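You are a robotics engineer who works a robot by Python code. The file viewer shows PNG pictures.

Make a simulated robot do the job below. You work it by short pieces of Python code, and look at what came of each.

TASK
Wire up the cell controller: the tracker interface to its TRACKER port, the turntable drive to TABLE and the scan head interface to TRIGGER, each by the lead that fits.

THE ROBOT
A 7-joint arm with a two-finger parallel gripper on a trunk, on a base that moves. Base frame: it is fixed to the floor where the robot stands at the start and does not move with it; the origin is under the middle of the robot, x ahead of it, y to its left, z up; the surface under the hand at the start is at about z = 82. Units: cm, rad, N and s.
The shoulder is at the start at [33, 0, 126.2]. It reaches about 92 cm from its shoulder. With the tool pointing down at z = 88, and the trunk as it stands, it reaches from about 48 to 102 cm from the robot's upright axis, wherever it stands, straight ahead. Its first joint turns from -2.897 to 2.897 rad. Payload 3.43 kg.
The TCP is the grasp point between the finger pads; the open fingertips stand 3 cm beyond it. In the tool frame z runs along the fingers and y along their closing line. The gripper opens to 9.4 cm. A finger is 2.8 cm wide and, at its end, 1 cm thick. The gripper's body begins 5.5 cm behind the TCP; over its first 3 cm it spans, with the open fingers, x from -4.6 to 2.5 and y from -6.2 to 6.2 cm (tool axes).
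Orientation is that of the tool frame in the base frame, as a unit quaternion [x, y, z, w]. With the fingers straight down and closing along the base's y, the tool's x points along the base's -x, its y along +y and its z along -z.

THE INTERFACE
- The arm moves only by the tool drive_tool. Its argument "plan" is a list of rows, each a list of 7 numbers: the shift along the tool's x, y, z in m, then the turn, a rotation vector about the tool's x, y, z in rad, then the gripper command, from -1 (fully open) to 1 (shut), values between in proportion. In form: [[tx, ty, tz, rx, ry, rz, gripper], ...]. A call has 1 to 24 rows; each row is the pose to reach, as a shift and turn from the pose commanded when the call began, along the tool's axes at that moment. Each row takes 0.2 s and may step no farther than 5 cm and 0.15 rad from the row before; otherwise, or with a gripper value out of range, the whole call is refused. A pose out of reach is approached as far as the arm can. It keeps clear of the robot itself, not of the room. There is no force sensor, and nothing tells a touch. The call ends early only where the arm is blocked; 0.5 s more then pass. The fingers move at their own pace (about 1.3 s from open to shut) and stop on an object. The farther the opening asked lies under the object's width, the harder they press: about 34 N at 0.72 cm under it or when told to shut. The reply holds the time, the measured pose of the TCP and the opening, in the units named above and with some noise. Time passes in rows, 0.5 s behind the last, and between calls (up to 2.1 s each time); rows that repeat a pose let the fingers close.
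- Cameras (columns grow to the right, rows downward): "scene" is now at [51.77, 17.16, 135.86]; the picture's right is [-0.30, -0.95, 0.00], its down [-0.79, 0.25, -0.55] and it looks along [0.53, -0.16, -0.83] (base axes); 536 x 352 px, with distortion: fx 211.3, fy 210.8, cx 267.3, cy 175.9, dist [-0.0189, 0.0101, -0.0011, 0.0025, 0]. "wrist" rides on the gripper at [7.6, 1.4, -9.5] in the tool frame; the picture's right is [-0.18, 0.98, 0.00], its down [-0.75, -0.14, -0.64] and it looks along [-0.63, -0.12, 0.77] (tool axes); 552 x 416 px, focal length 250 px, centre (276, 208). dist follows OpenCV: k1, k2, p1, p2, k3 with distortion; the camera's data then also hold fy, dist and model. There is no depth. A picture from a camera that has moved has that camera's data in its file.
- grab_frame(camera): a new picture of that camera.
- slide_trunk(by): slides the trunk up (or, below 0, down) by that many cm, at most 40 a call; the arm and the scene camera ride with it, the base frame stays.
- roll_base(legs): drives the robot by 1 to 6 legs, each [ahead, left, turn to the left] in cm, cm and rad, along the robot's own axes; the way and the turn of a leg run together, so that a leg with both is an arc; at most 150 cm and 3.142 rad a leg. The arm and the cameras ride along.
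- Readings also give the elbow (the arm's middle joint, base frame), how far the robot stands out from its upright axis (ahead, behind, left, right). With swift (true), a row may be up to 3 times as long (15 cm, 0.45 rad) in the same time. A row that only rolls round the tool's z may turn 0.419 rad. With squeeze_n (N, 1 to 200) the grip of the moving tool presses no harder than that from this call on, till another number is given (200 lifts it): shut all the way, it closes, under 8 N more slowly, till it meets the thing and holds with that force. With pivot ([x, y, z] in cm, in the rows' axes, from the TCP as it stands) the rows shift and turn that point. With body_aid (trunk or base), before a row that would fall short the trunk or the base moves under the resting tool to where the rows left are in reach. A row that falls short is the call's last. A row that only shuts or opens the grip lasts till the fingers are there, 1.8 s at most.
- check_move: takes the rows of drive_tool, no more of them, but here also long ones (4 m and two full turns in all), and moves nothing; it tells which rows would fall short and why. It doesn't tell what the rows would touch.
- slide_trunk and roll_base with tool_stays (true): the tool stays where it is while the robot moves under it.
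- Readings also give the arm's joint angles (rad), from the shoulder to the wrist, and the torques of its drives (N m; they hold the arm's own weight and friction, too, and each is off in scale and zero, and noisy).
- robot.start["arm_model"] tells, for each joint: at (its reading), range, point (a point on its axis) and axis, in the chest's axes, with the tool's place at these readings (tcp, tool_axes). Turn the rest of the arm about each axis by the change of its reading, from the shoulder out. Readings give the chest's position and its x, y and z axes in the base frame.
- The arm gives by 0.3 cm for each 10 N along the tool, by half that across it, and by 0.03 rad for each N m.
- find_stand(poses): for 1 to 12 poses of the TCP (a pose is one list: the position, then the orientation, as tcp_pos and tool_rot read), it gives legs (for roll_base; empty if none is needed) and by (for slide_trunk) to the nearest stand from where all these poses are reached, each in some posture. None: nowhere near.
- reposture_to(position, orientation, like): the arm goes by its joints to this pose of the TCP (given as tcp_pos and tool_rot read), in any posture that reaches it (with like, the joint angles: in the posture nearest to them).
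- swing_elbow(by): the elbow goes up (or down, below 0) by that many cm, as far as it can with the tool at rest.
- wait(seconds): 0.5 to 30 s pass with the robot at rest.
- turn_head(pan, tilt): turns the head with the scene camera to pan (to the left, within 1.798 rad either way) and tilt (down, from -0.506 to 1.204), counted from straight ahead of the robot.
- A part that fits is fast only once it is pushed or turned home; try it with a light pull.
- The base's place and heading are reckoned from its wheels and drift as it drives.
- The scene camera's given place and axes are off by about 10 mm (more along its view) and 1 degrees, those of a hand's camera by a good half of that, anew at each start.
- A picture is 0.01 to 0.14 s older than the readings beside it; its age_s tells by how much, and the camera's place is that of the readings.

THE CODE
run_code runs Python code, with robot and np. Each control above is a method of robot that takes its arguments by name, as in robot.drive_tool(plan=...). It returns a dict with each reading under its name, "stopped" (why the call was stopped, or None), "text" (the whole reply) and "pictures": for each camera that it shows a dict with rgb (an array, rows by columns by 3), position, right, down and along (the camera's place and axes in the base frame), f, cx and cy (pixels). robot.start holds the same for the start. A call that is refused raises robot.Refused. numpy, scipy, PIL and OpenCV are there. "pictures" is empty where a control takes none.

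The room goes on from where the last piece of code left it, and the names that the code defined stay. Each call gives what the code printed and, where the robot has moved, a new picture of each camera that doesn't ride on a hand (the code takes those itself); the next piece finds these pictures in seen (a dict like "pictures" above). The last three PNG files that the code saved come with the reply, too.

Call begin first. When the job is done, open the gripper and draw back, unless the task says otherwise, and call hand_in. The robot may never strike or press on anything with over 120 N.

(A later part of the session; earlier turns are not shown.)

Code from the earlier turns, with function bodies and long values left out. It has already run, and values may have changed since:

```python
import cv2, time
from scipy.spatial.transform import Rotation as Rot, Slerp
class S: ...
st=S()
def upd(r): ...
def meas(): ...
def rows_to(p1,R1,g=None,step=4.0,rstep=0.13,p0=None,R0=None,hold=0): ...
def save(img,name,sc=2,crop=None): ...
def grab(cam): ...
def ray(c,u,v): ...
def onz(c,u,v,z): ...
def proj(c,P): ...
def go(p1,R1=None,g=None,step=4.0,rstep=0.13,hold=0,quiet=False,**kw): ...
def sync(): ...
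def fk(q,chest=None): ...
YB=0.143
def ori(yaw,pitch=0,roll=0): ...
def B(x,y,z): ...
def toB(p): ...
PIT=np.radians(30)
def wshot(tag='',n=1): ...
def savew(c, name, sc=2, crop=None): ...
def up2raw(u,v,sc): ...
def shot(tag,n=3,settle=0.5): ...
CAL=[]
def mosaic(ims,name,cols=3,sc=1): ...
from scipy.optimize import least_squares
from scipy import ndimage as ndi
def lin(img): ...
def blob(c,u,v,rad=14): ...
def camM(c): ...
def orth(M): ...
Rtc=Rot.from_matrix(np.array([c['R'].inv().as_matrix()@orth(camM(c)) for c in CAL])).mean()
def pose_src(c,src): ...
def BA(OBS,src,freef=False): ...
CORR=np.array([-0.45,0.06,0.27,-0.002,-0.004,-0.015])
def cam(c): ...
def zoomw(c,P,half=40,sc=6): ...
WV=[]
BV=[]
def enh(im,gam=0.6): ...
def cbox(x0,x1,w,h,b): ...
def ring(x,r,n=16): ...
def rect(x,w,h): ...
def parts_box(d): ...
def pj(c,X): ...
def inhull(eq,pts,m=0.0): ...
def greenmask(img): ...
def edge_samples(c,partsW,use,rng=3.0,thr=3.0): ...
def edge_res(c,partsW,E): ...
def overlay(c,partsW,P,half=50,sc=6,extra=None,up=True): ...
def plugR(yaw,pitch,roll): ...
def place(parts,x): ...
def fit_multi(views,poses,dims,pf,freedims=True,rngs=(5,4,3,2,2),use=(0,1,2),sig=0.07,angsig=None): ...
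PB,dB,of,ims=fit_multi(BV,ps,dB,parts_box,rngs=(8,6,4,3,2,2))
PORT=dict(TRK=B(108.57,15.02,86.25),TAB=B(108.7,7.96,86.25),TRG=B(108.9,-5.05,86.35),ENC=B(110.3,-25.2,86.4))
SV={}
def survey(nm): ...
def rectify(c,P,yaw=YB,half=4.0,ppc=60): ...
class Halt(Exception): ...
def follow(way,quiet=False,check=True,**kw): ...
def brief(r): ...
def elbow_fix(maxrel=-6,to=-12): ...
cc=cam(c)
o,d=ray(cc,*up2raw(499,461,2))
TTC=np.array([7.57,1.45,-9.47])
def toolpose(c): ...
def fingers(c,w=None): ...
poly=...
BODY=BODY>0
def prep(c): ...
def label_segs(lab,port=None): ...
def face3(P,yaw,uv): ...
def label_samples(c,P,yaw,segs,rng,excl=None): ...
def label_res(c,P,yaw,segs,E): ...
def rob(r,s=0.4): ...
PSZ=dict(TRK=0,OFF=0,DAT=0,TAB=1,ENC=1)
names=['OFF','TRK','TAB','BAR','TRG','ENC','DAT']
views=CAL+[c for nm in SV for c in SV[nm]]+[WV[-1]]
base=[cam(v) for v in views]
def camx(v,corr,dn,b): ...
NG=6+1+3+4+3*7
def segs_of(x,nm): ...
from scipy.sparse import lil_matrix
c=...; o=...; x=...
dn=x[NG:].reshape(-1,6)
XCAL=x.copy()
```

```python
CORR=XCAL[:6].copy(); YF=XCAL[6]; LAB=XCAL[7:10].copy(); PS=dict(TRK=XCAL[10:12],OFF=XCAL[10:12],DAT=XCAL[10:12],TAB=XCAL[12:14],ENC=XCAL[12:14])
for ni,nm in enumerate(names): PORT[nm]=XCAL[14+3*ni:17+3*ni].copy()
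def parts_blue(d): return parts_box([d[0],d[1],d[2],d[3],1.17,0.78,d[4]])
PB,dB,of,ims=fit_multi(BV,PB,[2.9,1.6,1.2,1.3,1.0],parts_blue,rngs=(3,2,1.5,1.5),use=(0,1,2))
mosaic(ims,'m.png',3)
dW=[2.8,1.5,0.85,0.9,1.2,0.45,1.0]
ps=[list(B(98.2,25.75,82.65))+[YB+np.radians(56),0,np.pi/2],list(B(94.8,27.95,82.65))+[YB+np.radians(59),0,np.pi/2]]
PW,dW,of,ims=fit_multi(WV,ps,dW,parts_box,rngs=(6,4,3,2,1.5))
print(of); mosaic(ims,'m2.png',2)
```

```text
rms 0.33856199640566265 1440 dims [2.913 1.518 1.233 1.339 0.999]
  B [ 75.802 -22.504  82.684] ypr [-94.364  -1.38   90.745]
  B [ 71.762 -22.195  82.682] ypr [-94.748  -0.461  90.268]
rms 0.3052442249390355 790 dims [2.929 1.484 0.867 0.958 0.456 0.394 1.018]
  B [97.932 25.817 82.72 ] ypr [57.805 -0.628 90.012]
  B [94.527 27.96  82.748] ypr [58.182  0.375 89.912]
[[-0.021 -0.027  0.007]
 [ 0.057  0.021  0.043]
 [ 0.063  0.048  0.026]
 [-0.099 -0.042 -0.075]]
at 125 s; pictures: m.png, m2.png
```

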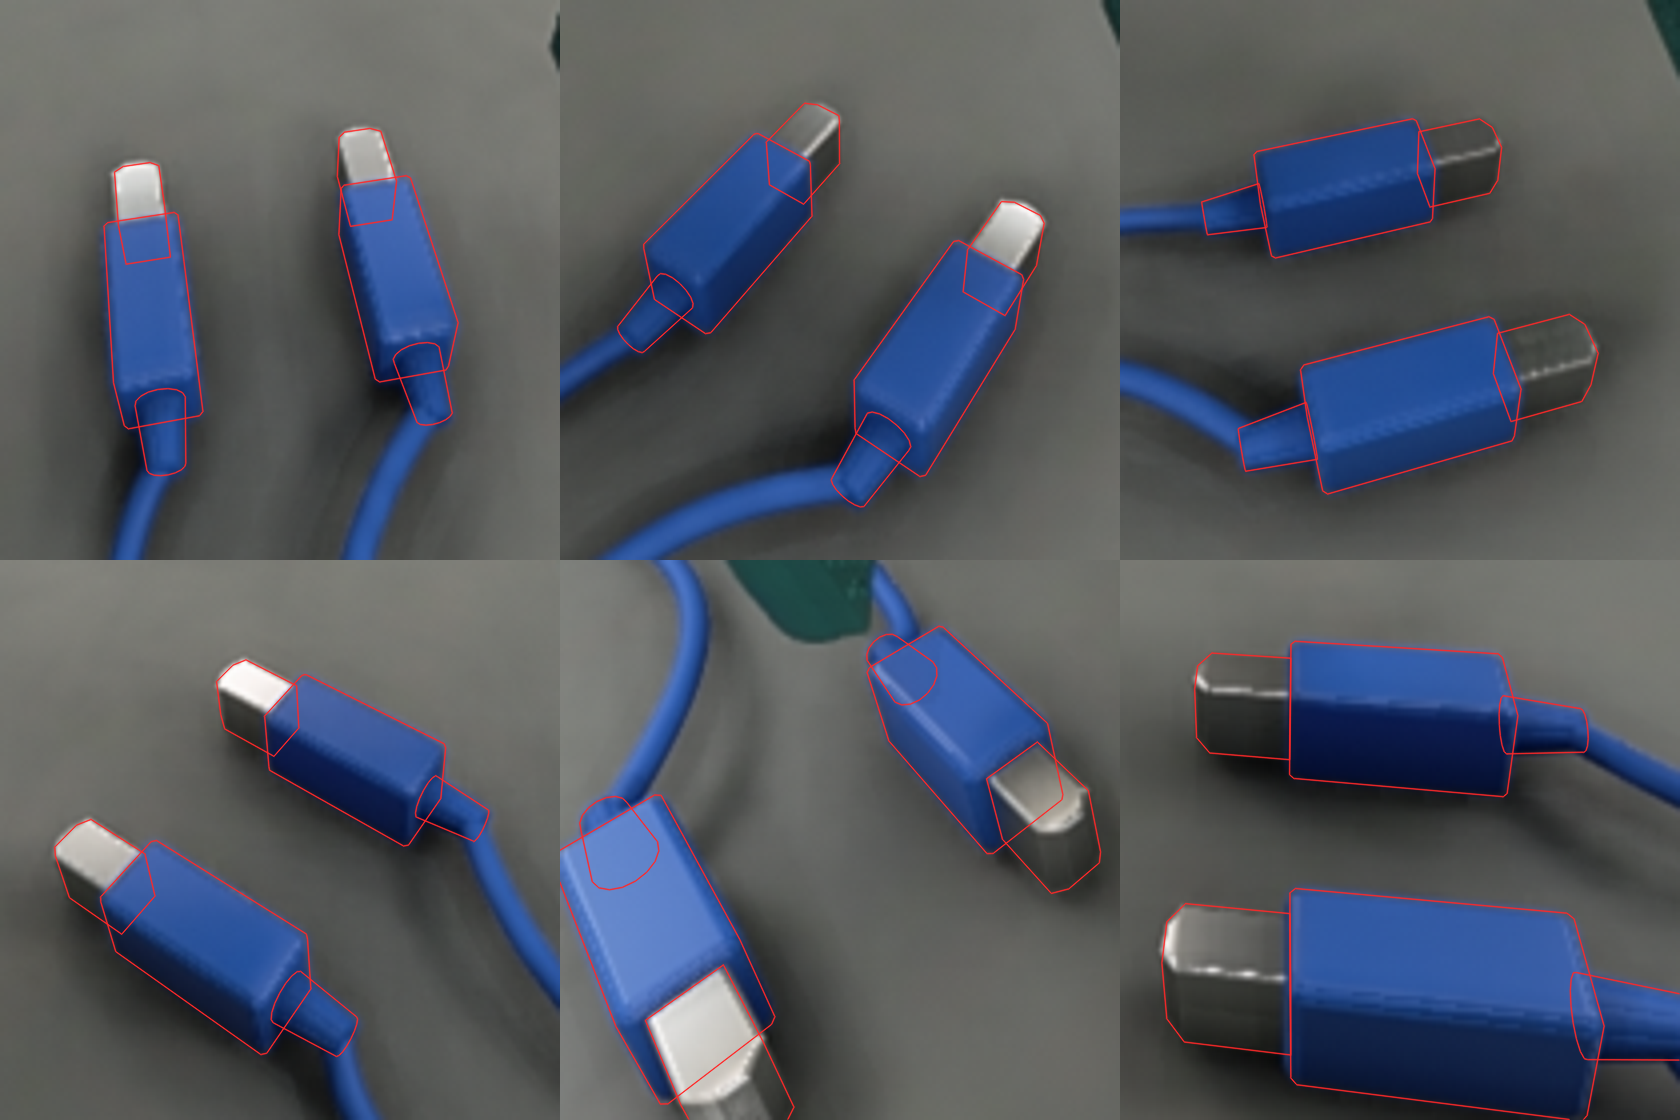

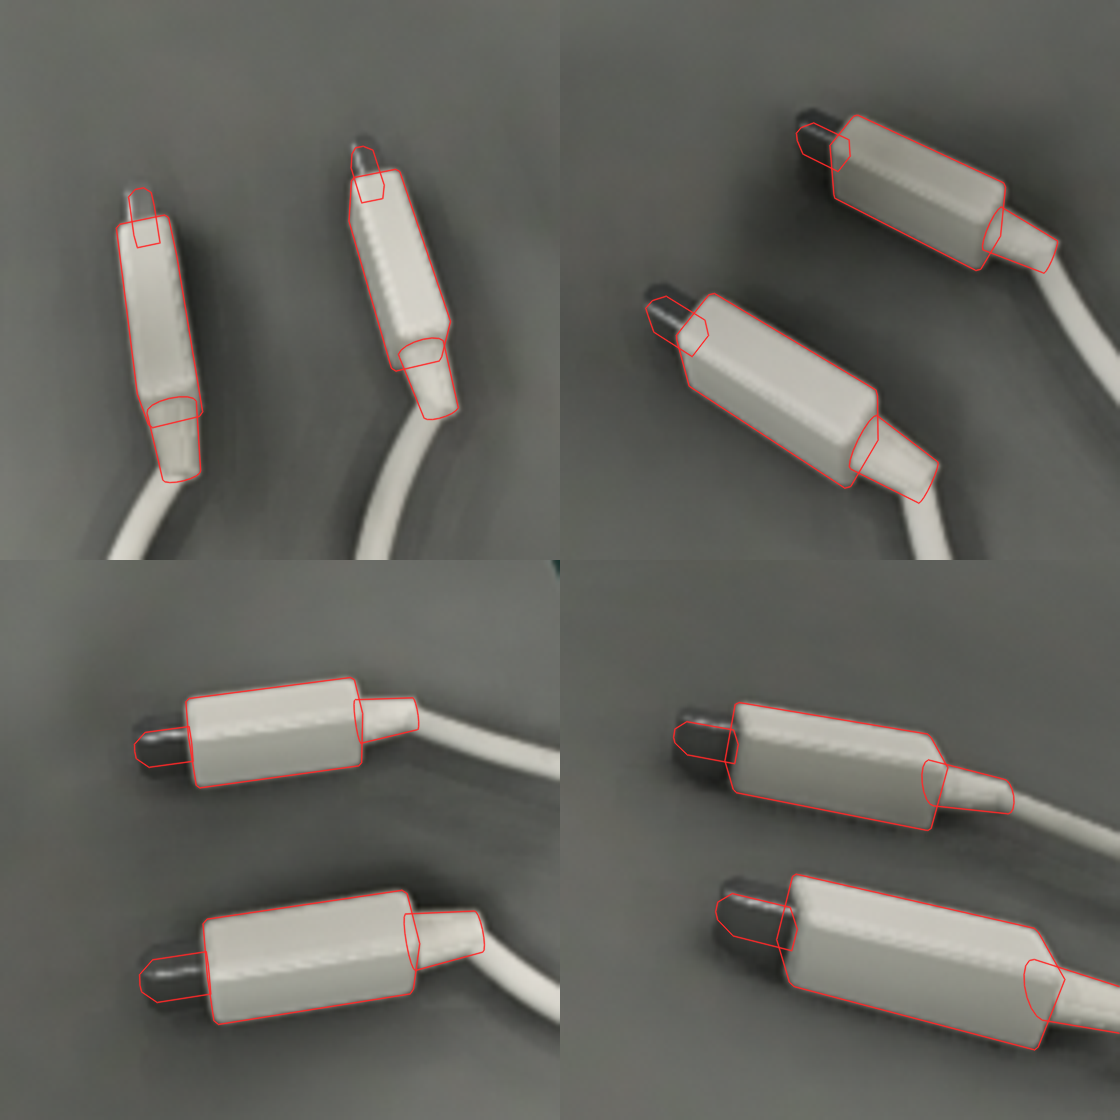

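```python
ZT=81.96
dB=np.array([2.91,1.52,1.23,1.34,1.0]); BLUE=parts_blue(dB)
WHITE=parts_box([2.93,1.48,0.87,1.02,1.2,0.45,1.0])
def gcmd(w): return float(1-2*w/9.4)
def camsync():
    c=grab('wrist'); st.p,st.R=toolpose(c)
def gop(p,R=None,tol=0.07,it=3,**kw):
    R=st.R if R is None else R; p=np.array(p,float)
    go(p,R,quiet=True,**kw)
    for k in range(it):
        pm,Rm=toolpose(grab('wrist')); e=pm-p; er=(Rm*R.inv()).magnitude()
        if np.linalg.norm(e)<tol*1.6 and er<0.005: break
        st.p,st.R=pm,Rm; go(p,R,quiet=True)
    pm,Rm=toolpose(grab('wrist'))
    print('at',toB(pm),'err',toB(pm-p),'rerr',(Rm*R.inv()).as_rotvec(),'w',st.last['width'],'j',st.last['joint angles'],'elb',toB(st.last['elbow']).round(0))
def grip(w=None,n=1,**kw):
    st.g=1.0 if w is None else gcmd(w)
    r=upd(robot.drive_tool(plan=[[0,0,0,0,0,0,st.g]]*n,**kw)); print('width',r['width']); return r
def fit1(v,P0,parts,sig=(3,3,0.02,1,0.01,0.01),rngs=(6,4,2.5,1.5,1.5),use=(0,2),c=None):
    c=cam(v) if c is None else c; x=np.array(P0,float); P0=x.copy()
    for rng in rngs:
        E=edge_samples(c,place(parts,x),use,rng)
        s=least_squares(lambda x:np.concatenate([rob(edge_res(c,place(parts,x),E))/0.6,(x-P0)/np.array(sig)]),x,max_nfev=20); x=s.x
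    r=edge_res(c,place(parts,x),E)
    print('fit rms %.2f n %d'%(np.sqrt(np.mean(r**2)),len(r)),'B',toB(x[:3]),'ypr',np.degrees(x[3:]-[YB,0,0]))
    return x,overlay(c,place(parts,x),x[:3]-1.2*plugR(*x[3:])[:,0],60,6)
def top_pose(P,u,back=1.5):
    xh=np.array([np.cos(P[3]),np.sin(P[3]),0]); c=P[:3]-back*xh
    return np.array([c[0],c[1],ZT+u+3]),ori(P[3],0)
go(B(94,30,96),ori(YB+0.3,0.1),quiet=True)
p,R=top_pose(PW[0],0.9)
gop(p+[0,0,2.5],R,g=gcmd(2.8)); upd(robot.wait(seconds=1))
c=shot('w1'); P0=PW[0].copy(); P0[2]=ZT+0.74; P0[4:]=[0,np.pi/2]
W1,im=fit1(c,P0,WHITE); save(im,'m.png',1); savew(c,'w.png',2)
```

```text
at [97.254 24.416 88.342] err [ 0.121 -0.132 -0.018] rerr [0.003 0.004 0.001] w 2.79 j [-1.239, 1.283, 1.649, 1.363, -1.302, -1.442, -1.162] elb [ 65.  32. 114.]
fit rms 0.21 n 74 B [97.839 25.762 82.702] ypr [58.139 -0.039 90.363]
at 131 s; pictures: scene, m.png, w.png
```

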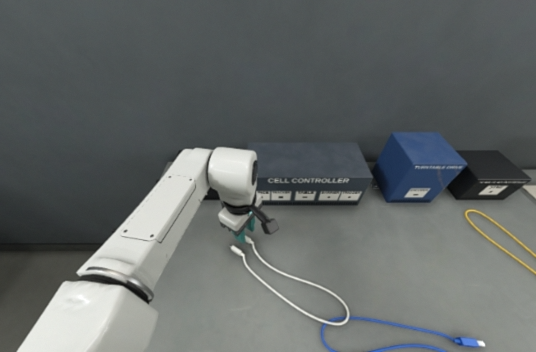

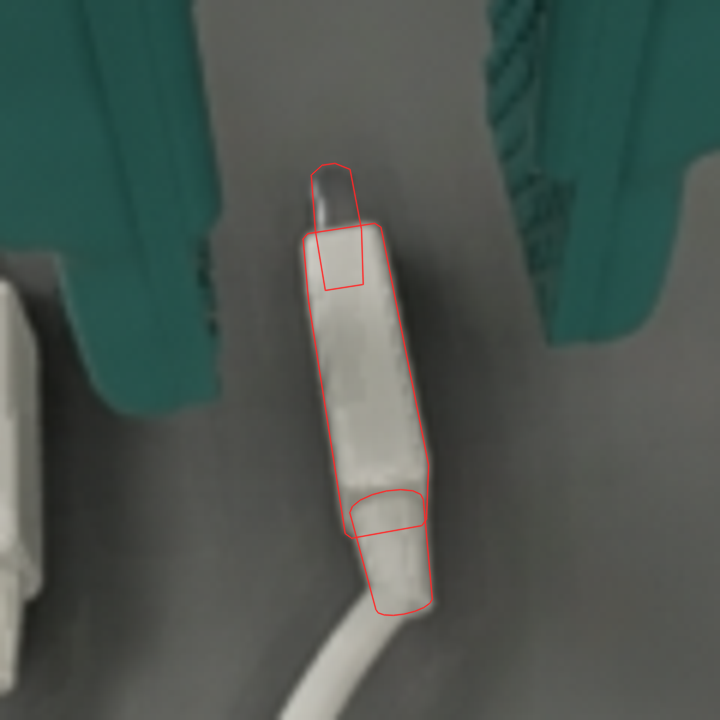

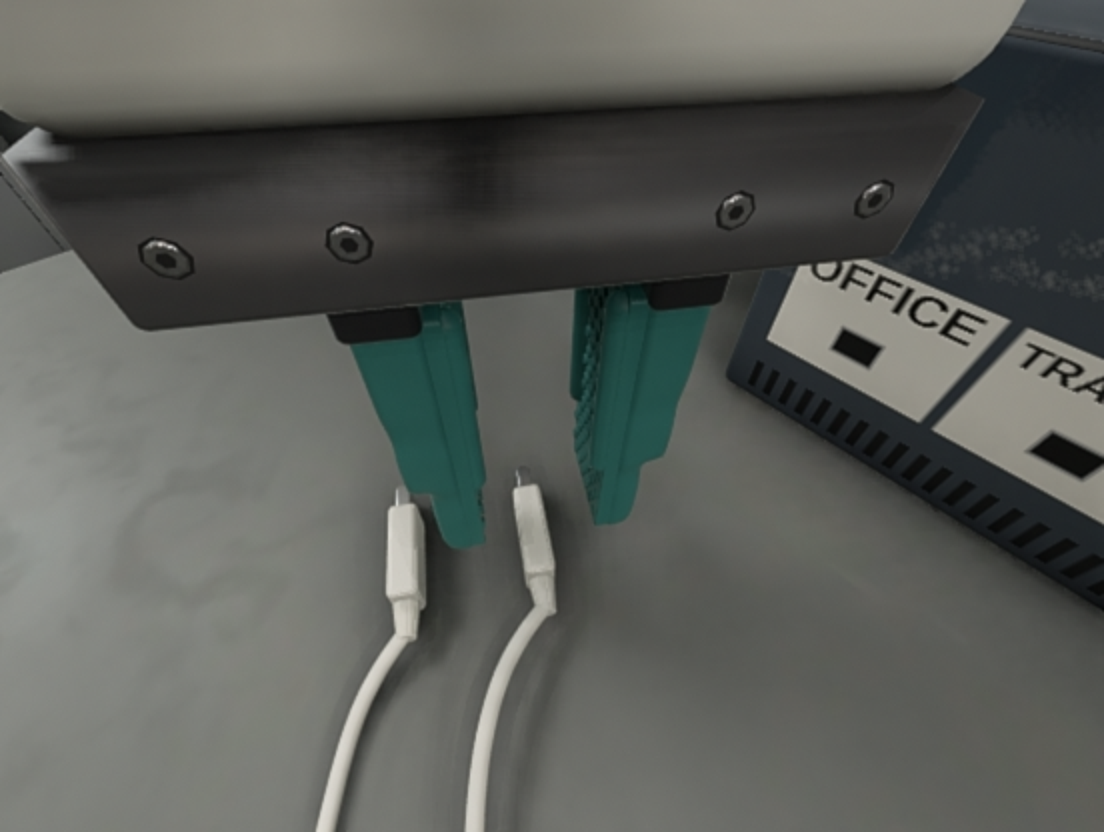

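```python
p,R=top_pose(W1,0.85)
gop(p,R,step=1.5)
c=shot('w1b',2); W1,im0=fit1(c,W1,WHITE)
grip(squeeze_n=25); 
c=shot('w1c',2); W1g,im1=fit1(c,W1,WHITE,sig=(1,1,.05,.2,.05,.05))
def inhand(c,P):
    p,R=toolpose(c); return R.inv().apply(P[:3]-p), R.inv()*Rot.from_matrix(plugR(*P[3:]))
def fromhand(p,R,H):
    e=(R*H[1]).as_euler('ZYX'); return np.concatenate([p+R.apply(H[0]),[e[0],-e[1],e[2]]])
H=inhand(c,W1g); print(H[0])
go(st.p+[0,0,4],step=1.5)
c=shot('w1d',2); Pn,im2=fit1(c,fromhand(*toolpose(c),H),WHITE,sig=(.1,.1,.1,.1,.1,.1))
mosaic([im0,im1,im2],'m.png',3,0.75)
```

```text
at [96.911 24.445 85.856] err [-0.137 -0.043  0.046] rerr [ 0.001  0.005 -0.006] w 2.79 j [-1.236, 1.262, 1.682, 1.34, -1.29, -1.401, -1.155] elb [ 66.  32. 113.]
fit rms 0.22 n 82 B [97.654 25.785 82.702] ypr [57.904 -0.073 90.263]
width 0.79
fit rms 0.33 n 29 B [97.609 25.81  82.703] ypr [57.595 -0.22  90.167]
[-1.485  0.137  3.143]
t 137.3 B [96.943 24.232 90.03 ] err [-0.105 -0.256  0.22 ] rerr [ 0.001  0.006 -0.007] w 0.79 | j [-1.248, 1.307, 1.635, 1.396, -1.321, -1.468, -1.18] elb [ 65.  33. 115.]
fit rms 0.54 n 21 B [97.801 25.615 86.809] ypr [56.803 -0.394 90.395]
at 138 s; pictures: scene, m.png
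```

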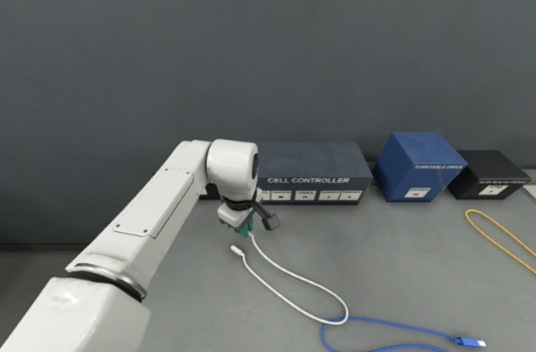

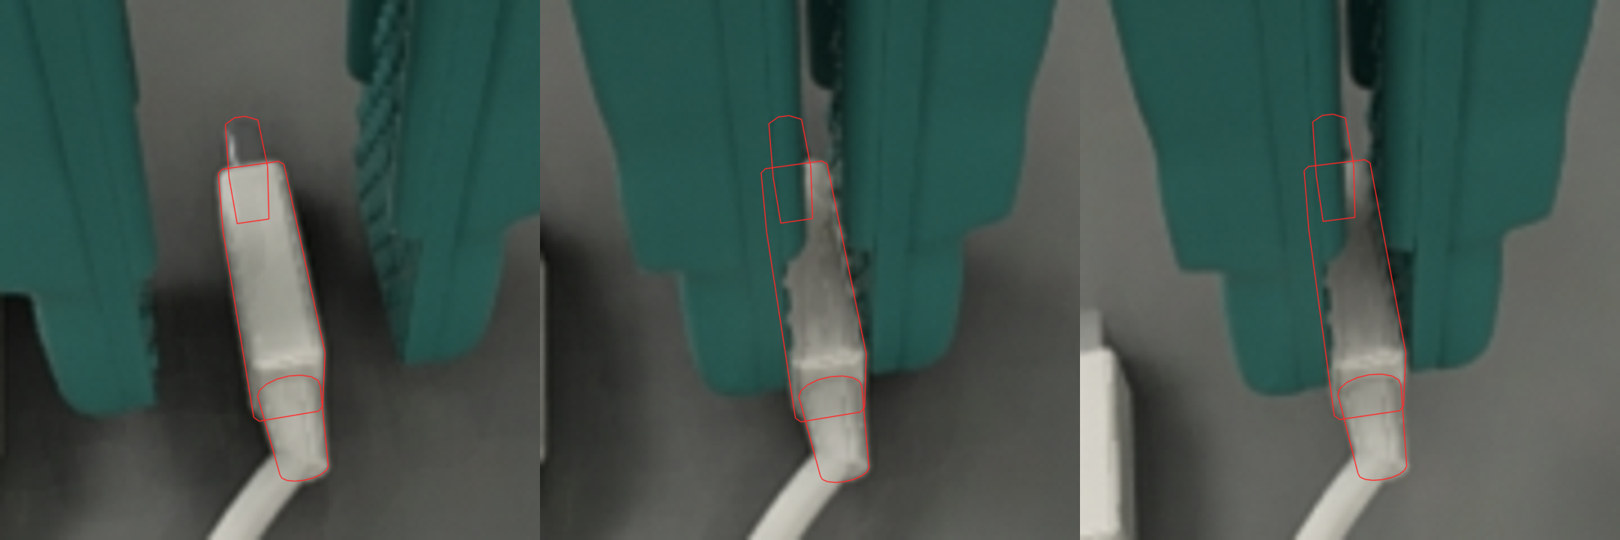

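```python
def pivot_pose(pw,R,ptool): return np.array(pw)-R.apply(ptool),R
def arc(pw,Ra,Rb,ptool,rstep=0.1):
    rv=(Ra.inv()*Rb).as_rotvec(); n=max(1,int(np.ceil(np.linalg.norm(rv)/rstep)))
    return [pivot_pose(pw,Ra*Rot.from_rotvec(rv*k/n),ptool) for k in range(1,n+1)]
go(B(95,18,93),ori(YF+0.6,0),step=2.5,quiet=True)
go(B(94,-5,93),ori(YF+0.2,0),step=2.5); elbow_fix()
go(B(96,-24,90),ori(YF,0),step=2.5); elbow_fix()
ptool=np.array([0,0.13+0.435,3.88]); pw=B(96,-24,ZT+2.5)
go(*pivot_pose(pw,st.R,ptool),quiet=True)
Rb=ori(YF,0,-np.radians(52))
follow(arc(pw,st.R,Rb,ptool))
c=shot('roll'); savew(c,'w.png',2)
```

```text
t 141.6 B [94.091 -5.121 93.18 ] err [ 0.091 -0.121  0.18 ] rerr [-0.003  0.006 -0.001] w 0.79 | j [-0.822, 1.323, 1.655, 1.77, -1.316, -1.538, -1.176] elb [ 77.  24. 116.]
t 144.3 B [ 95.874 -24.029  90.13 ] err [-0.126 -0.029  0.13 ] rerr [-0.002  0.002 -0.002] w 0.79 | j [-0.311, 1.274, 1.611, 1.449, -1.281, -1.496, -1.168] elb [ 85.   7. 114.]
t 147.9 B [ 95.832 -21.305  87.45 ] err [-0.126 -0.014  0.156] rerr [-0.002  0.005 -0.003] w 0.79 | j [-0.829, 0.777, 1.524, 1.503, -1.569, -1.047, -0.449] elb [71. 17. 99.]
at 148 s; pictures: scene, w.png
```

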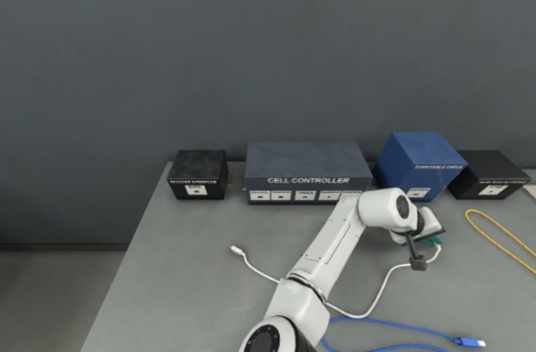

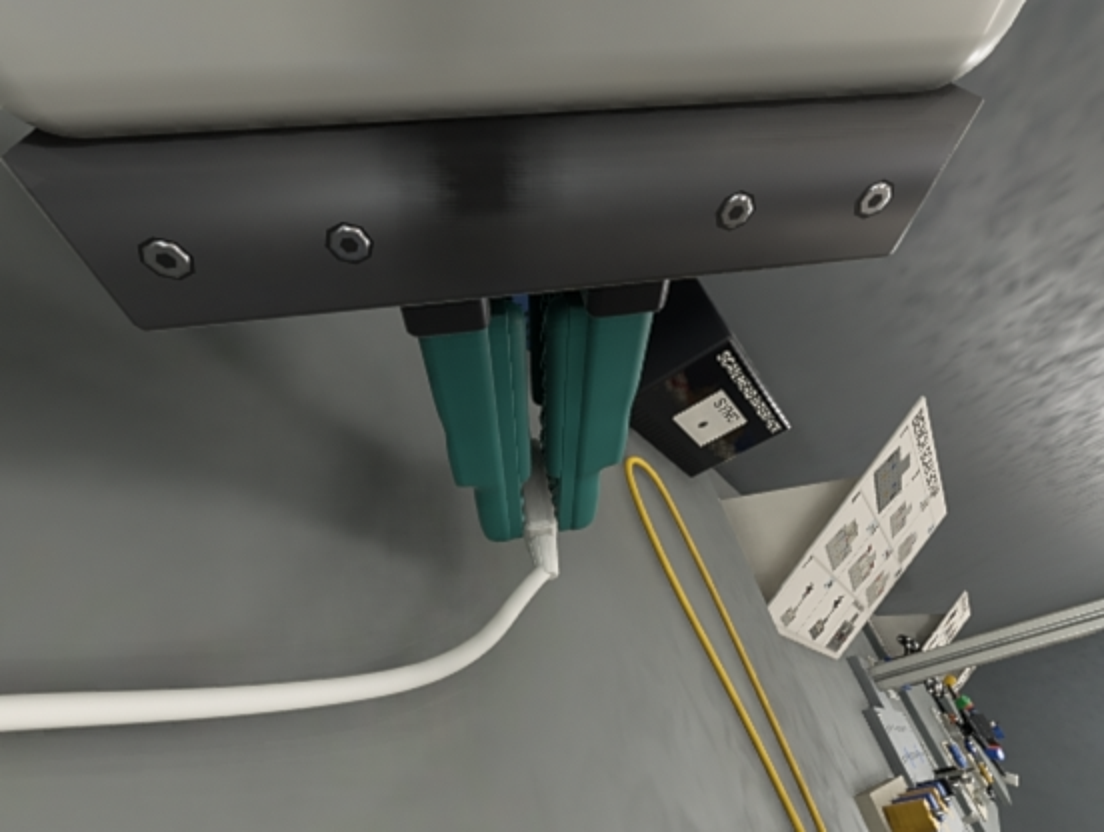

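```python
r=upd(robot.swing_elbow(by=9)); print(toB(r['elbow']))
pw=B(96,-24,ZT+0.9)
gop(*pivot_pose(pw,Rb,ptool),step=1)
pw=B(96,-24,ZT+0.3)
go(*pivot_pose(pw,Rb,ptool),step=0.5)
c0=shot('low',1)
grip(1.3)
c1=shot('rel',1)
go(st.p+Rb.apply([0,0,-1.5])+[0,0,0.1],step=0.4,quiet=True)
c2=shot('rel2',1)
go(st.p+[0,0,5],quiet=True)
go(B(95,-23,89),ori(YF,0.1),g=gcmd(4))
c3=shot('rel3',2)
mosaic([c['rgb'][::-1,::-1][150:400,130:420] for c in(c0,c1,c2,c3)],'m.png',2,2.5)
```

```text
[ 76.18   20.573 107.43 ]
at [ 95.893 -21.275  85.616] err [-0.065  0.016 -0.078] rerr [-0.002 -0.004 -0.002] w 0.79 j [-0.782, 1.087, 1.932, 1.494, -2.016, -0.649, -0.3] elb [ 76.  20. 107.]
t 152.8 B [ 95.828 -21.476  84.96 ] err [-0.13  -0.185 -0.134] rerr [-0.001 -0.004 -0.003] w 0.79 | j [-0.778, 1.073, 1.93, 1.478, -2.014, -0.653, -0.284] elb [ 76.  20. 106.]
width 1.27
t 159.2 B [ 94.922 -23.204  89.02 ] err [-0.078 -0.204  0.02 ] rerr [-0.006  0.003 -0.007] w 4.01 | j [-0.173, 1.73, 2.208, 1.553, -1.665, -0.918, -1.342] elb [ 88.   4. 129.]
at 160 s; pictures: scene, m.png
```

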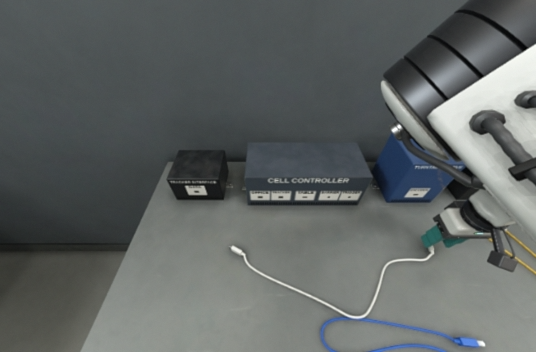

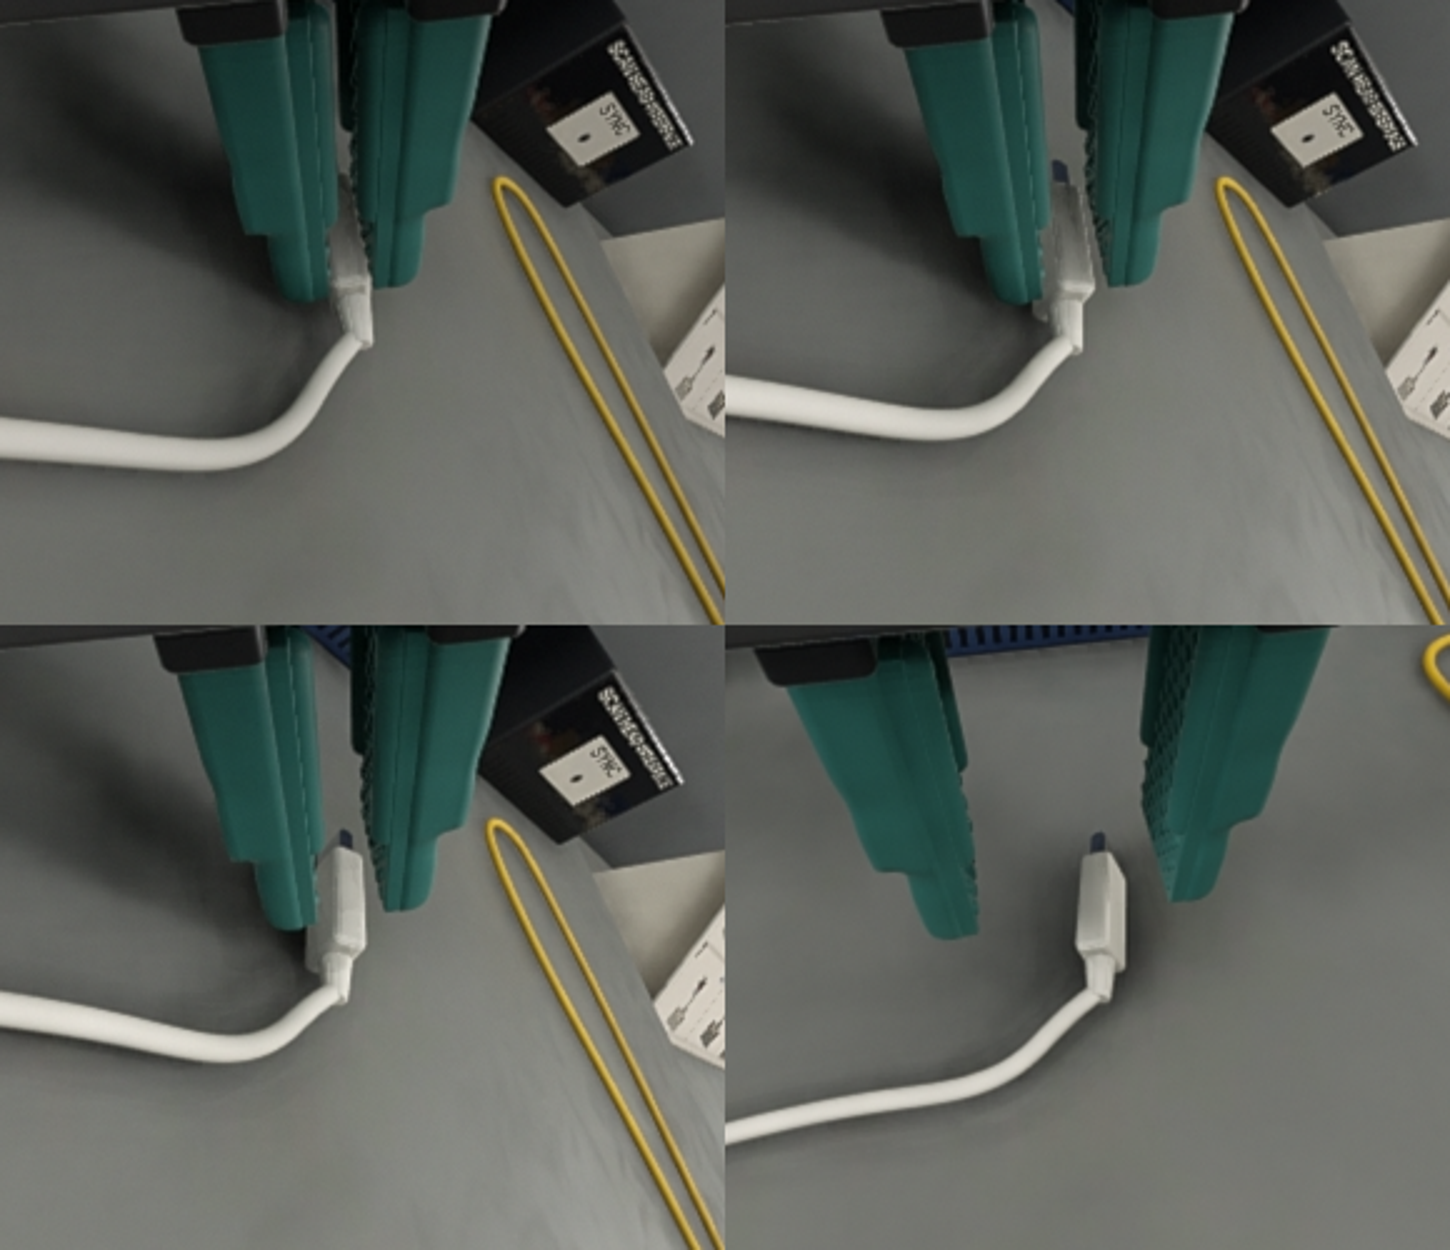

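```python
elbow_fix()
def fitroll(v,P0,parts,rolls,W,Hh):
    best=None; c=cam(v)
    for ro in rolls:
        x=np.array(P0,float); x[5]=np.radians(ro); x[2]=ZT+abs(np.sin(x[5]))*W/2+abs(np.cos(x[5]))*Hh/2; Pp=x.copy()
        for rng in (8,5,3,1.5,1.5):
            E=edge_samples(c,place(parts,x),(0,2),rng)
            def f(x): 
                zz=ZT+abs(np.sin(x[5]))*W/2+abs(np.cos(x[5]))*Hh/2
                return np.concatenate([rob(edge_res(c,place(parts,x),E))/0.6,[(x[2]-zz)/0.06,x[4]/0.05,(x[5]-Pp[5])/0.5]])
            x=least_squares(f,x,max_nfev=15).x
        r=edge_res(c,place(parts,x),E); sc=E['w'].sum()*np.exp(-np.mean(r**2)/0.2)
        if best is None or sc>best[0]: best=(sc,x,np.sqrt(np.mean(r**2)),len(r))
    x=best[1]; print('fit rms %.2f n %d'%best[2:],'B',toB(x[:3]),'ypr',np.degrees(x[3:]-[YB,0,0]))
    return x,overlay(c,place(parts,x),x[:3]-1.2*plugR(*x[3:])[:,0],60,6)
Pg=np.concatenate([B(97.3,-24.1,82.8),[YF-0.1,0,1]])
W1,im0=fitroll(c3,Pg,WHITE,[40,60,80],1.48,0.87)
upd(robot.wait(seconds=10)); c=shot('creep',2)
W1,im1=fitroll(c,W1,WHITE,[40,60,80],1.48,0.87)
mosaic([im0,im1],'m.png',2)
```

```text
elbow [85.73, 18.05, 124.65]
fit rms 0.20 n 68 B [ 97.239 -24.375  82.801] ypr [-12.705  -0.751  70.974]
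fit rms 0.22 n 68 B [ 97.242 -24.375  82.801] ypr [-12.728  -0.755  70.986]
at 171 s; pictures: scene, m.png
```

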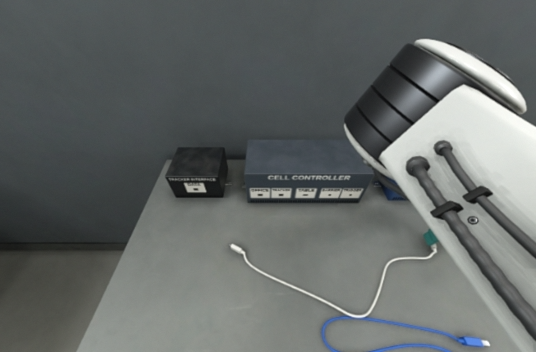

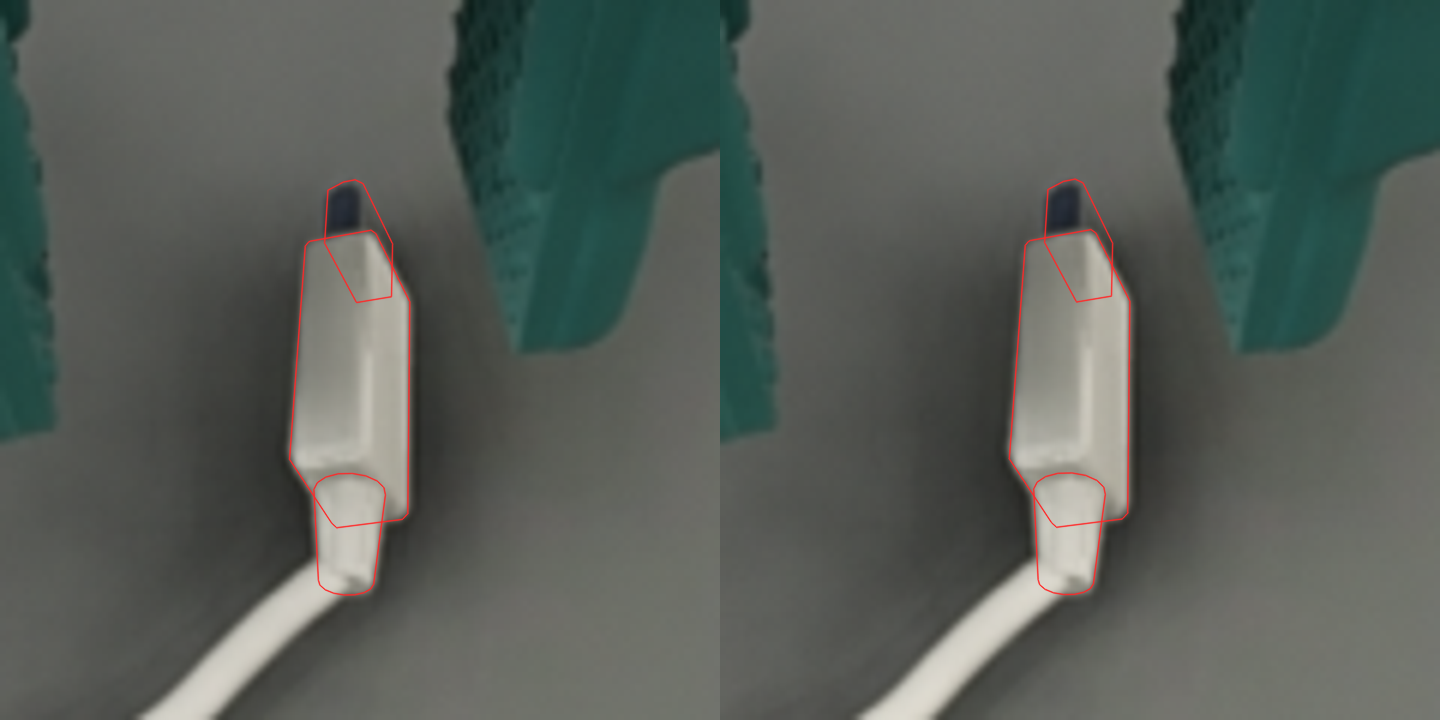

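```python
print(st.last['text'])
TTC=np.array([7.57,1.33,-9.47])
def roll_path(P,Wd,Hh,sgn,press=0.12,over=0.0,back=1.5,n=10):
    # sgn=+1: tip to the plug's left. lean lam measured from standing
    yaw=P[3]; xh=np.array([np.cos(yaw),np.sin(yaw),0]); lf=np.array([-np.sin(yaw),np.cos(yaw),0])*sgn
    lam=(np.pi/2-P[5])*sgn; D=np.hypot(Wd,Hh); a0=np.arctan2(Hh,Wd)
    psi0=lam-a0; psi1=np.pi/2-a0
    c=P[:3]-back*xh; piv=c-lf*(D/2)*np.sin(psi0); piv[2]=ZT
    pts=[piv+lf*(D-press)*np.sin(ps)+np.array([0,0,(D-press)*np.cos(ps)+3]) for ps in np.linspace(psi0,psi1,n)]
    return pts,ori(yaw,0)
pts,R=roll_path(W1,1.48-0.05,0.87-0.05,+1,press=0.1)
print(np.array([toB(p) for p in pts]))
go(st.p+[0,0,1],g=1,quiet=True); grip()
gop(pts[0]+[0,0,0.6],R,step=1.5)
c=shot('pre',2); W1,im=fitroll(c,W1,WHITE,[71],1.48,0.87); savew(c,'w.png',2)
```

```text
t: 171.4
tcp_pos: [97.2, -9.44, 89.09]
tool_rot: [-0.076, 0.996, 0.001, 0.048]
width: 4.01
joint angles: [-0.246, 1.641, 2.044, 1.567, -1.546, -1.072, -1.344]
joint torques: [-1.41, 23.31, -8.96, -2.29, -0.87, 0.05, 0.12]
elbow: [86.03, 18.03, 124.86]
trunk travel left (down, up): [-43.4, 17.6]
robot x, y, heading: [16.93, 2.56, 0.144]
stands out: [86.2, 45.0, 30.7, 30.8]
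chest position: [50.03, 7.09, 123.89]
chest axes: [[0.9899, 0.1416, -0.0002], [-0.1416, 0.9899, 0.0], [0.0002, 0.0, 1.0]]
head pan, tilt: [0.0, 0.801]
[[ 95.749 -24.177  86.481]
 [ 95.796 -23.971  86.506]
 [ 95.843 -23.763  86.503]
 [ 95.889 -23.558  86.47 ]
 [ 95.934 -23.359  86.408]
 [ 95.977 -23.17   86.319]
 [ 96.016 -22.995  86.205]
 [ 96.052 -22.837  86.066]
 [ 96.083 -22.699  85.907]
 [ 96.109 -22.583  85.73 ]]
width 0.01
at [ 95.708 -24.194  87.101] err [-0.041 -0.017  0.02 ] rerr [ 0.005  0.007 -0.004] w 0.01 j [-0.208, 1.588, 2.04, 1.428, -1.665, -1.117, -0.969] elb [ 87.   4. 122.]
fit rms 0.29 n 28 B [ 97.348 -24.473  82.814] ypr [-13.28   -0.109  69.637]
at 177 s; pictures: scene, w.png
```

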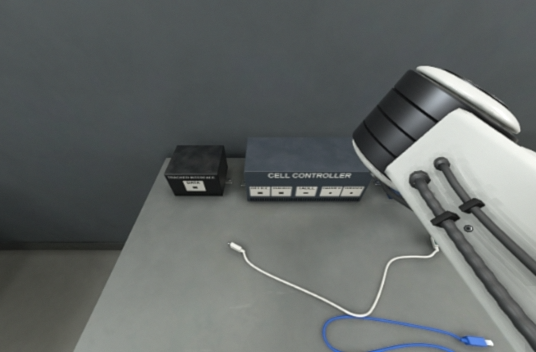

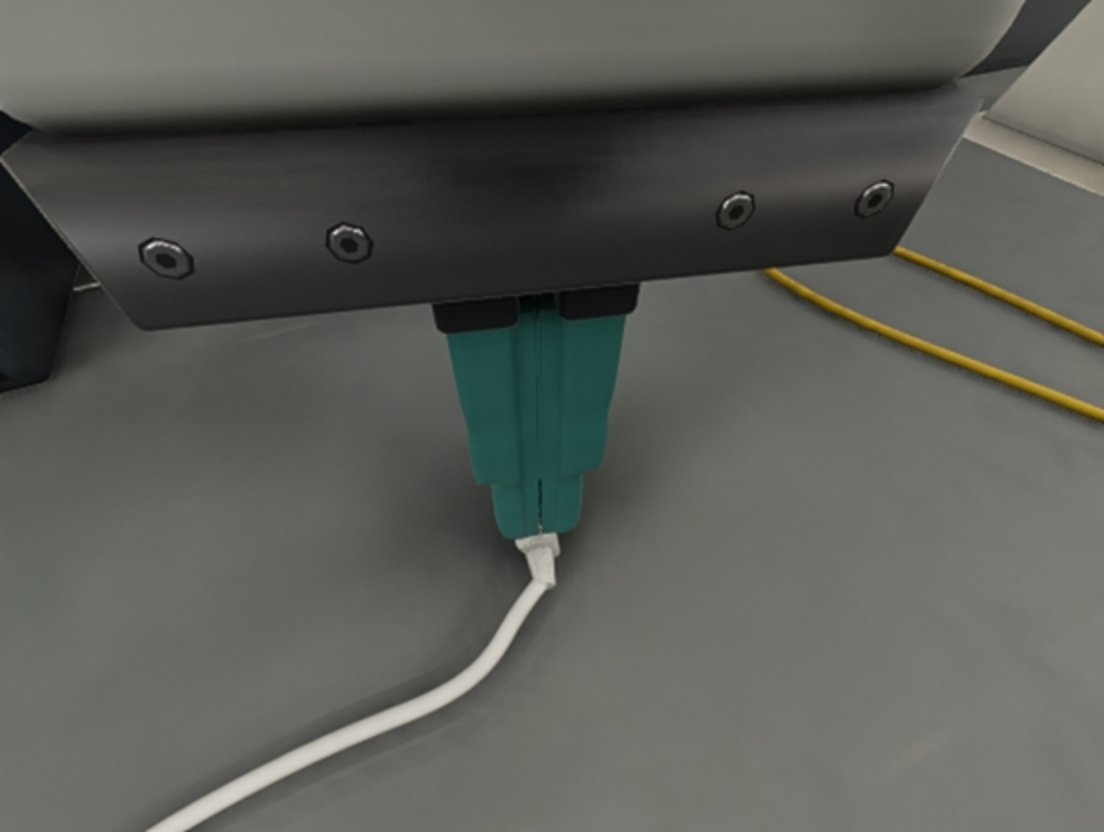

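```python
def near(c,sc=1,box=(150,400,130,420)): return c['rgb'][::-1,::-1][box[0]:box[1],box[2]:box[3]]
NB=(225,335,215,325)
ims=[]
go(pts[0],step=0.3); ims.append(near(shot('r',1,0),box=NB))
for a,b in((1,4),(4,7),(7,10)):
    follow([(p,R) for p in pts[a:b]]); ims.append(near(shot('r',1,0),box=NB)); print(st.last['joint torques'])
upd(robot.wait(seconds=2))
go(st.p+[0,0,0.6],step=0.15,quiet=True); ims.append(near(shot('r',1,0),box=NB))
go(st.p+[0,0,2],step=0.5,quiet=True); ims.append(near(shot('r',1,0),box=NB))
mosaic(ims,'m.png',3,4)
```

```text
t 177.6 B [ 95.67  -24.323  86.74 ] err [-0.079 -0.146  0.259] rerr [ 0.004  0.002 -0.005] w 0.01 | j [-0.206, 1.58, 2.04, 1.424, -1.656, -1.114, -0.97] elb [ 87.   4. 122.]
t 178.6 B [ 95.802 -23.685  86.75 ] err [-0.087 -0.127  0.28 ] rerr [ 0.006  0.002 -0.005] w 0.01 | j [-0.22, 1.581, 2.04, 1.433, -1.651, -1.112, -0.967] elb [ 87.   5. 121.]
[-1.31, 20.69, -6.08, -1.74, -0.68, 0.09, 0.03]
t 179.8 B [ 95.916 -23.176  86.19 ] err [-0.1   -0.181 -0.015] rerr [ 0.006  0.006 -0.005] w 0.01 | j [-0.23, 1.574, 2.046, 1.433, -1.644, -1.11, -0.96] elb [ 88.   5. 121.]
[-2.09, 24.41, -8.74, -1.72, -0.96, 0.22, 0.15]
t 180.6 B [ 95.975 -22.841  85.91 ] err [-0.135 -0.257  0.18 ] rerr [ 0.002  0.004 -0.007] w 0.01 | j [-0.237, 1.566, 2.047, 1.429, -1.641, -1.105, -0.949] elb [ 88.   5. 121.]
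[-2.36, 20.48, -5.8, -2.6, -0.03, -0.03, 0.14]
at 185 s; pictures: scene, m.png
```

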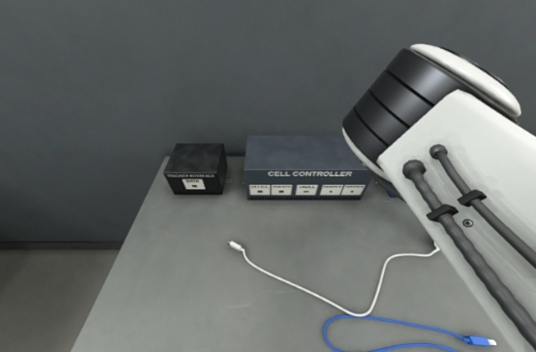

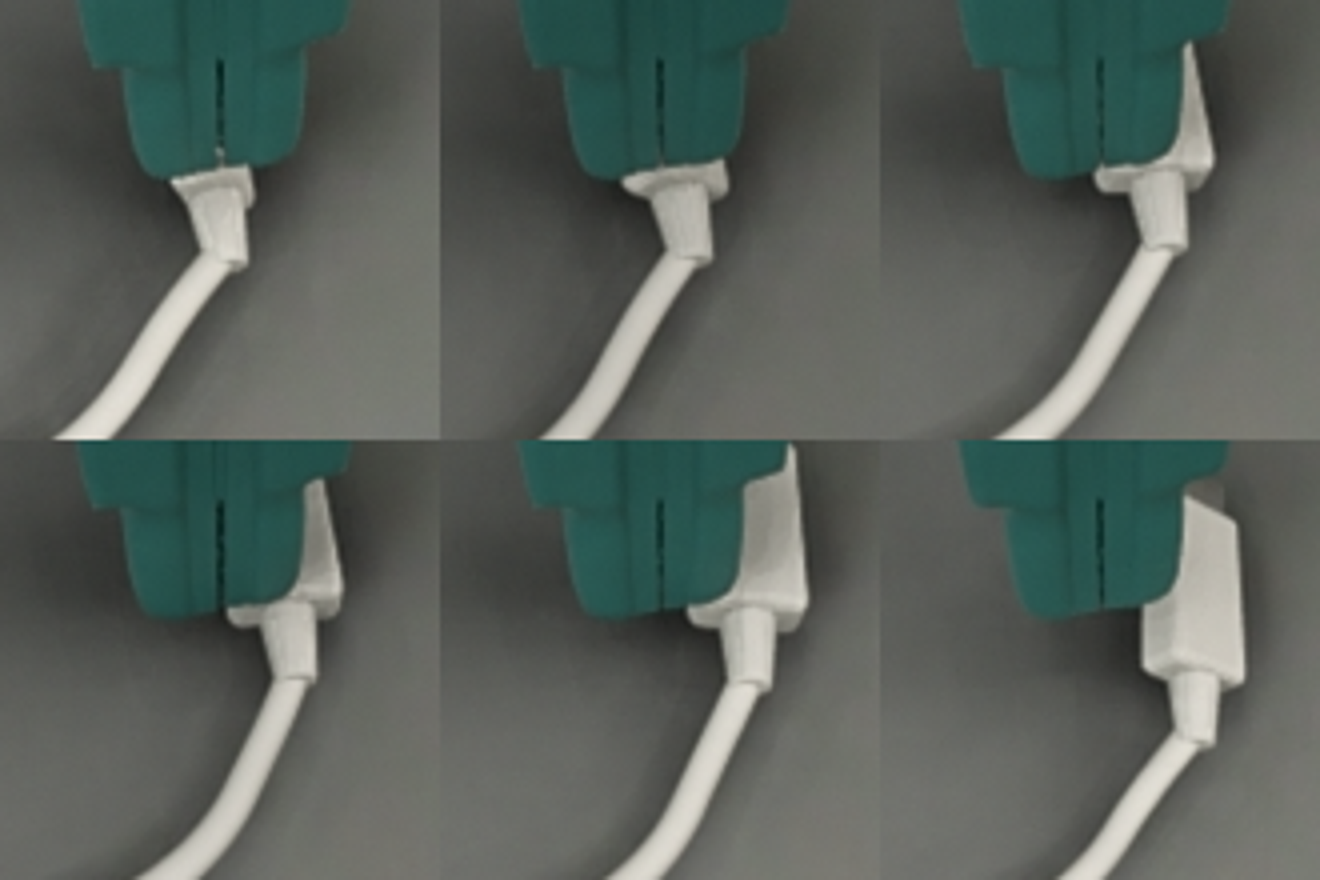

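```python
go(B(95.5,-24,88.5),ori(YF-0.2,0.1),g=gcmd(4),quiet=True); grip(4)
c=shot('after',2)
W1,im=fitroll(c,W1,WHITE,[10,30,50],1.48,0.87); save(im,'m.png',1); savew(c,'w.png',2)
```

```text
width 4.01
fit rms 0.22 n 75 B [ 96.94  -24.784  82.815] ypr [-24.571  -1.937  37.01 ]
at 187 s; pictures: scene, m.png, w.png
```

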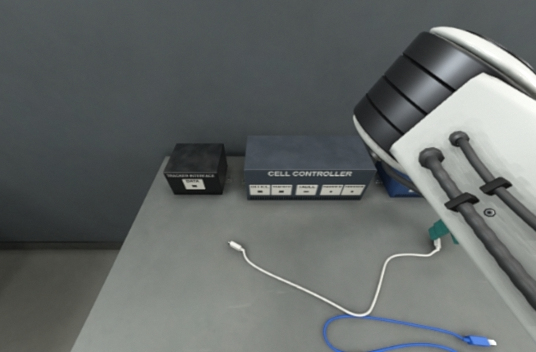

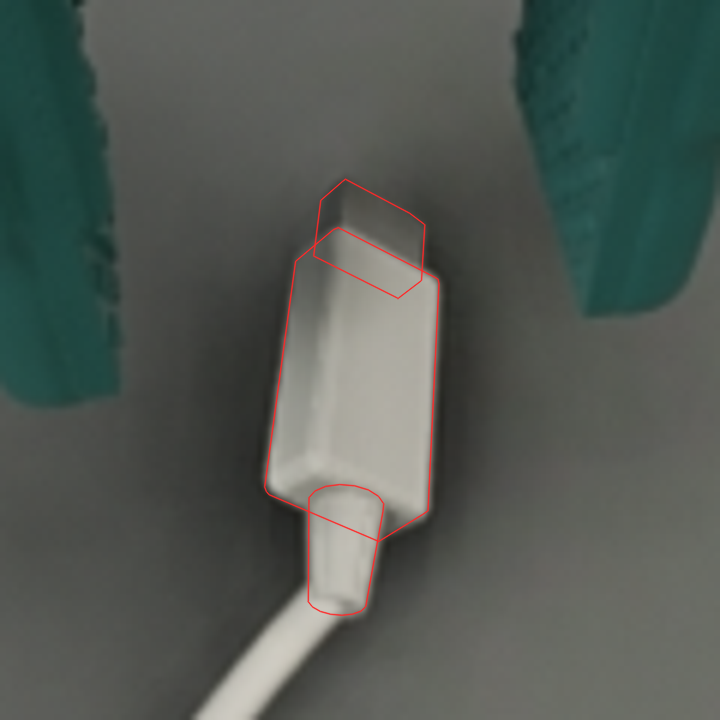

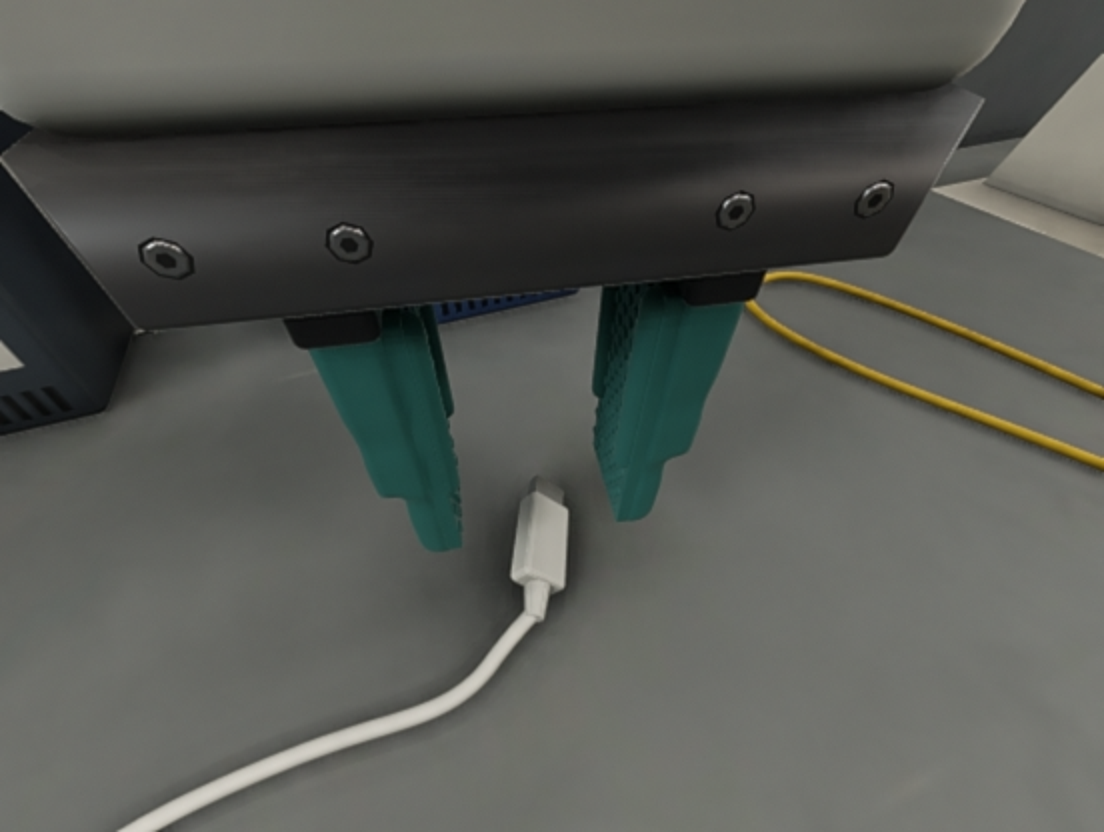

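```python
def diag_pose(P,alpha,d,back=1.5):
    R=ori(P[3],0,alpha); c=P[:3]-back*plugR(*P[3:])[:,0]
    return c-R.apply([0,0,3-d]),R
def lowest(p,R,w):
    pts=[[x,s*(w/2+y),z] for s in(-1,1) for x in(-1.4,1.4) for y,z in((1,3),(1.7,1.3))]
    body=[[x,y,-5.5] for x in(-4.6,2.5) for y in(-6.2,6.2)]
    return (p+R.apply(pts))[:,2].min()-ZT,(p+R.apply(body))[:,2].min()-ZT
p,R=diag_pose(W1,np.radians(9),0.36); print(lowest(p,R,2.3))
gop(p+[0,0,1.8],R,g=gcmd(2.4),step=1.5); grip(2.4)
c=shot('d1',2); W1,im0=fitroll(c,W1,WHITE,[37],1.48,0.87)
p,R=diag_pose(W1,np.radians(9),0.36)
gop(p,R,step=0.7)
c=shot('d2',1); im1=near(c,box=NB)
grip(squeeze_n=10)
c=shot('d3',2); im2=near(c,box=NB)
go(st.p+[0,0,3.5],step=1); c=shot('d4',2); im3=near(c,box=NB)
mosaic([im1,im2,im3],'m.png',3,4)
```

```text
(np.float64(0.21390803938990643), np.float64(7.9756993510356295))
at [ 95.073 -24.496  87.383] err [-0.332  0.041  0.11 ] rerr [0.002 0.004 0.003] w 2.36 j [-0.112, 1.623, 2.08, 1.424, -1.602, -1.199, -0.885] elb [ 88.   1. 124.]
width 2.36
fit rms 0.24 n 79 B [ 96.797 -24.696  82.83 ] ypr [-24.584  -2.305  37.67 ]
at [ 95.275 -24.415  85.439] err [ 0.013  0.034 -0.059] rerr [ 0.002 -0.005  0.003] w 2.36 j [-0.108, 1.59, 2.091, 1.407, -1.566, -1.183, -0.892] elb [ 88.   0. 122.]
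width 1.75
t 196.5 B [ 95.338 -24.527  89.05 ] err [ 0.076 -0.079  0.052] rerr [ 0.002 -0.002  0.006] w 1.75 | j [-0.126, 1.63, 2.058, 1.442, -1.59, -1.22, -0.89] elb [ 88.   1. 124.]
at 197 s; pictures: scene, m.png
```

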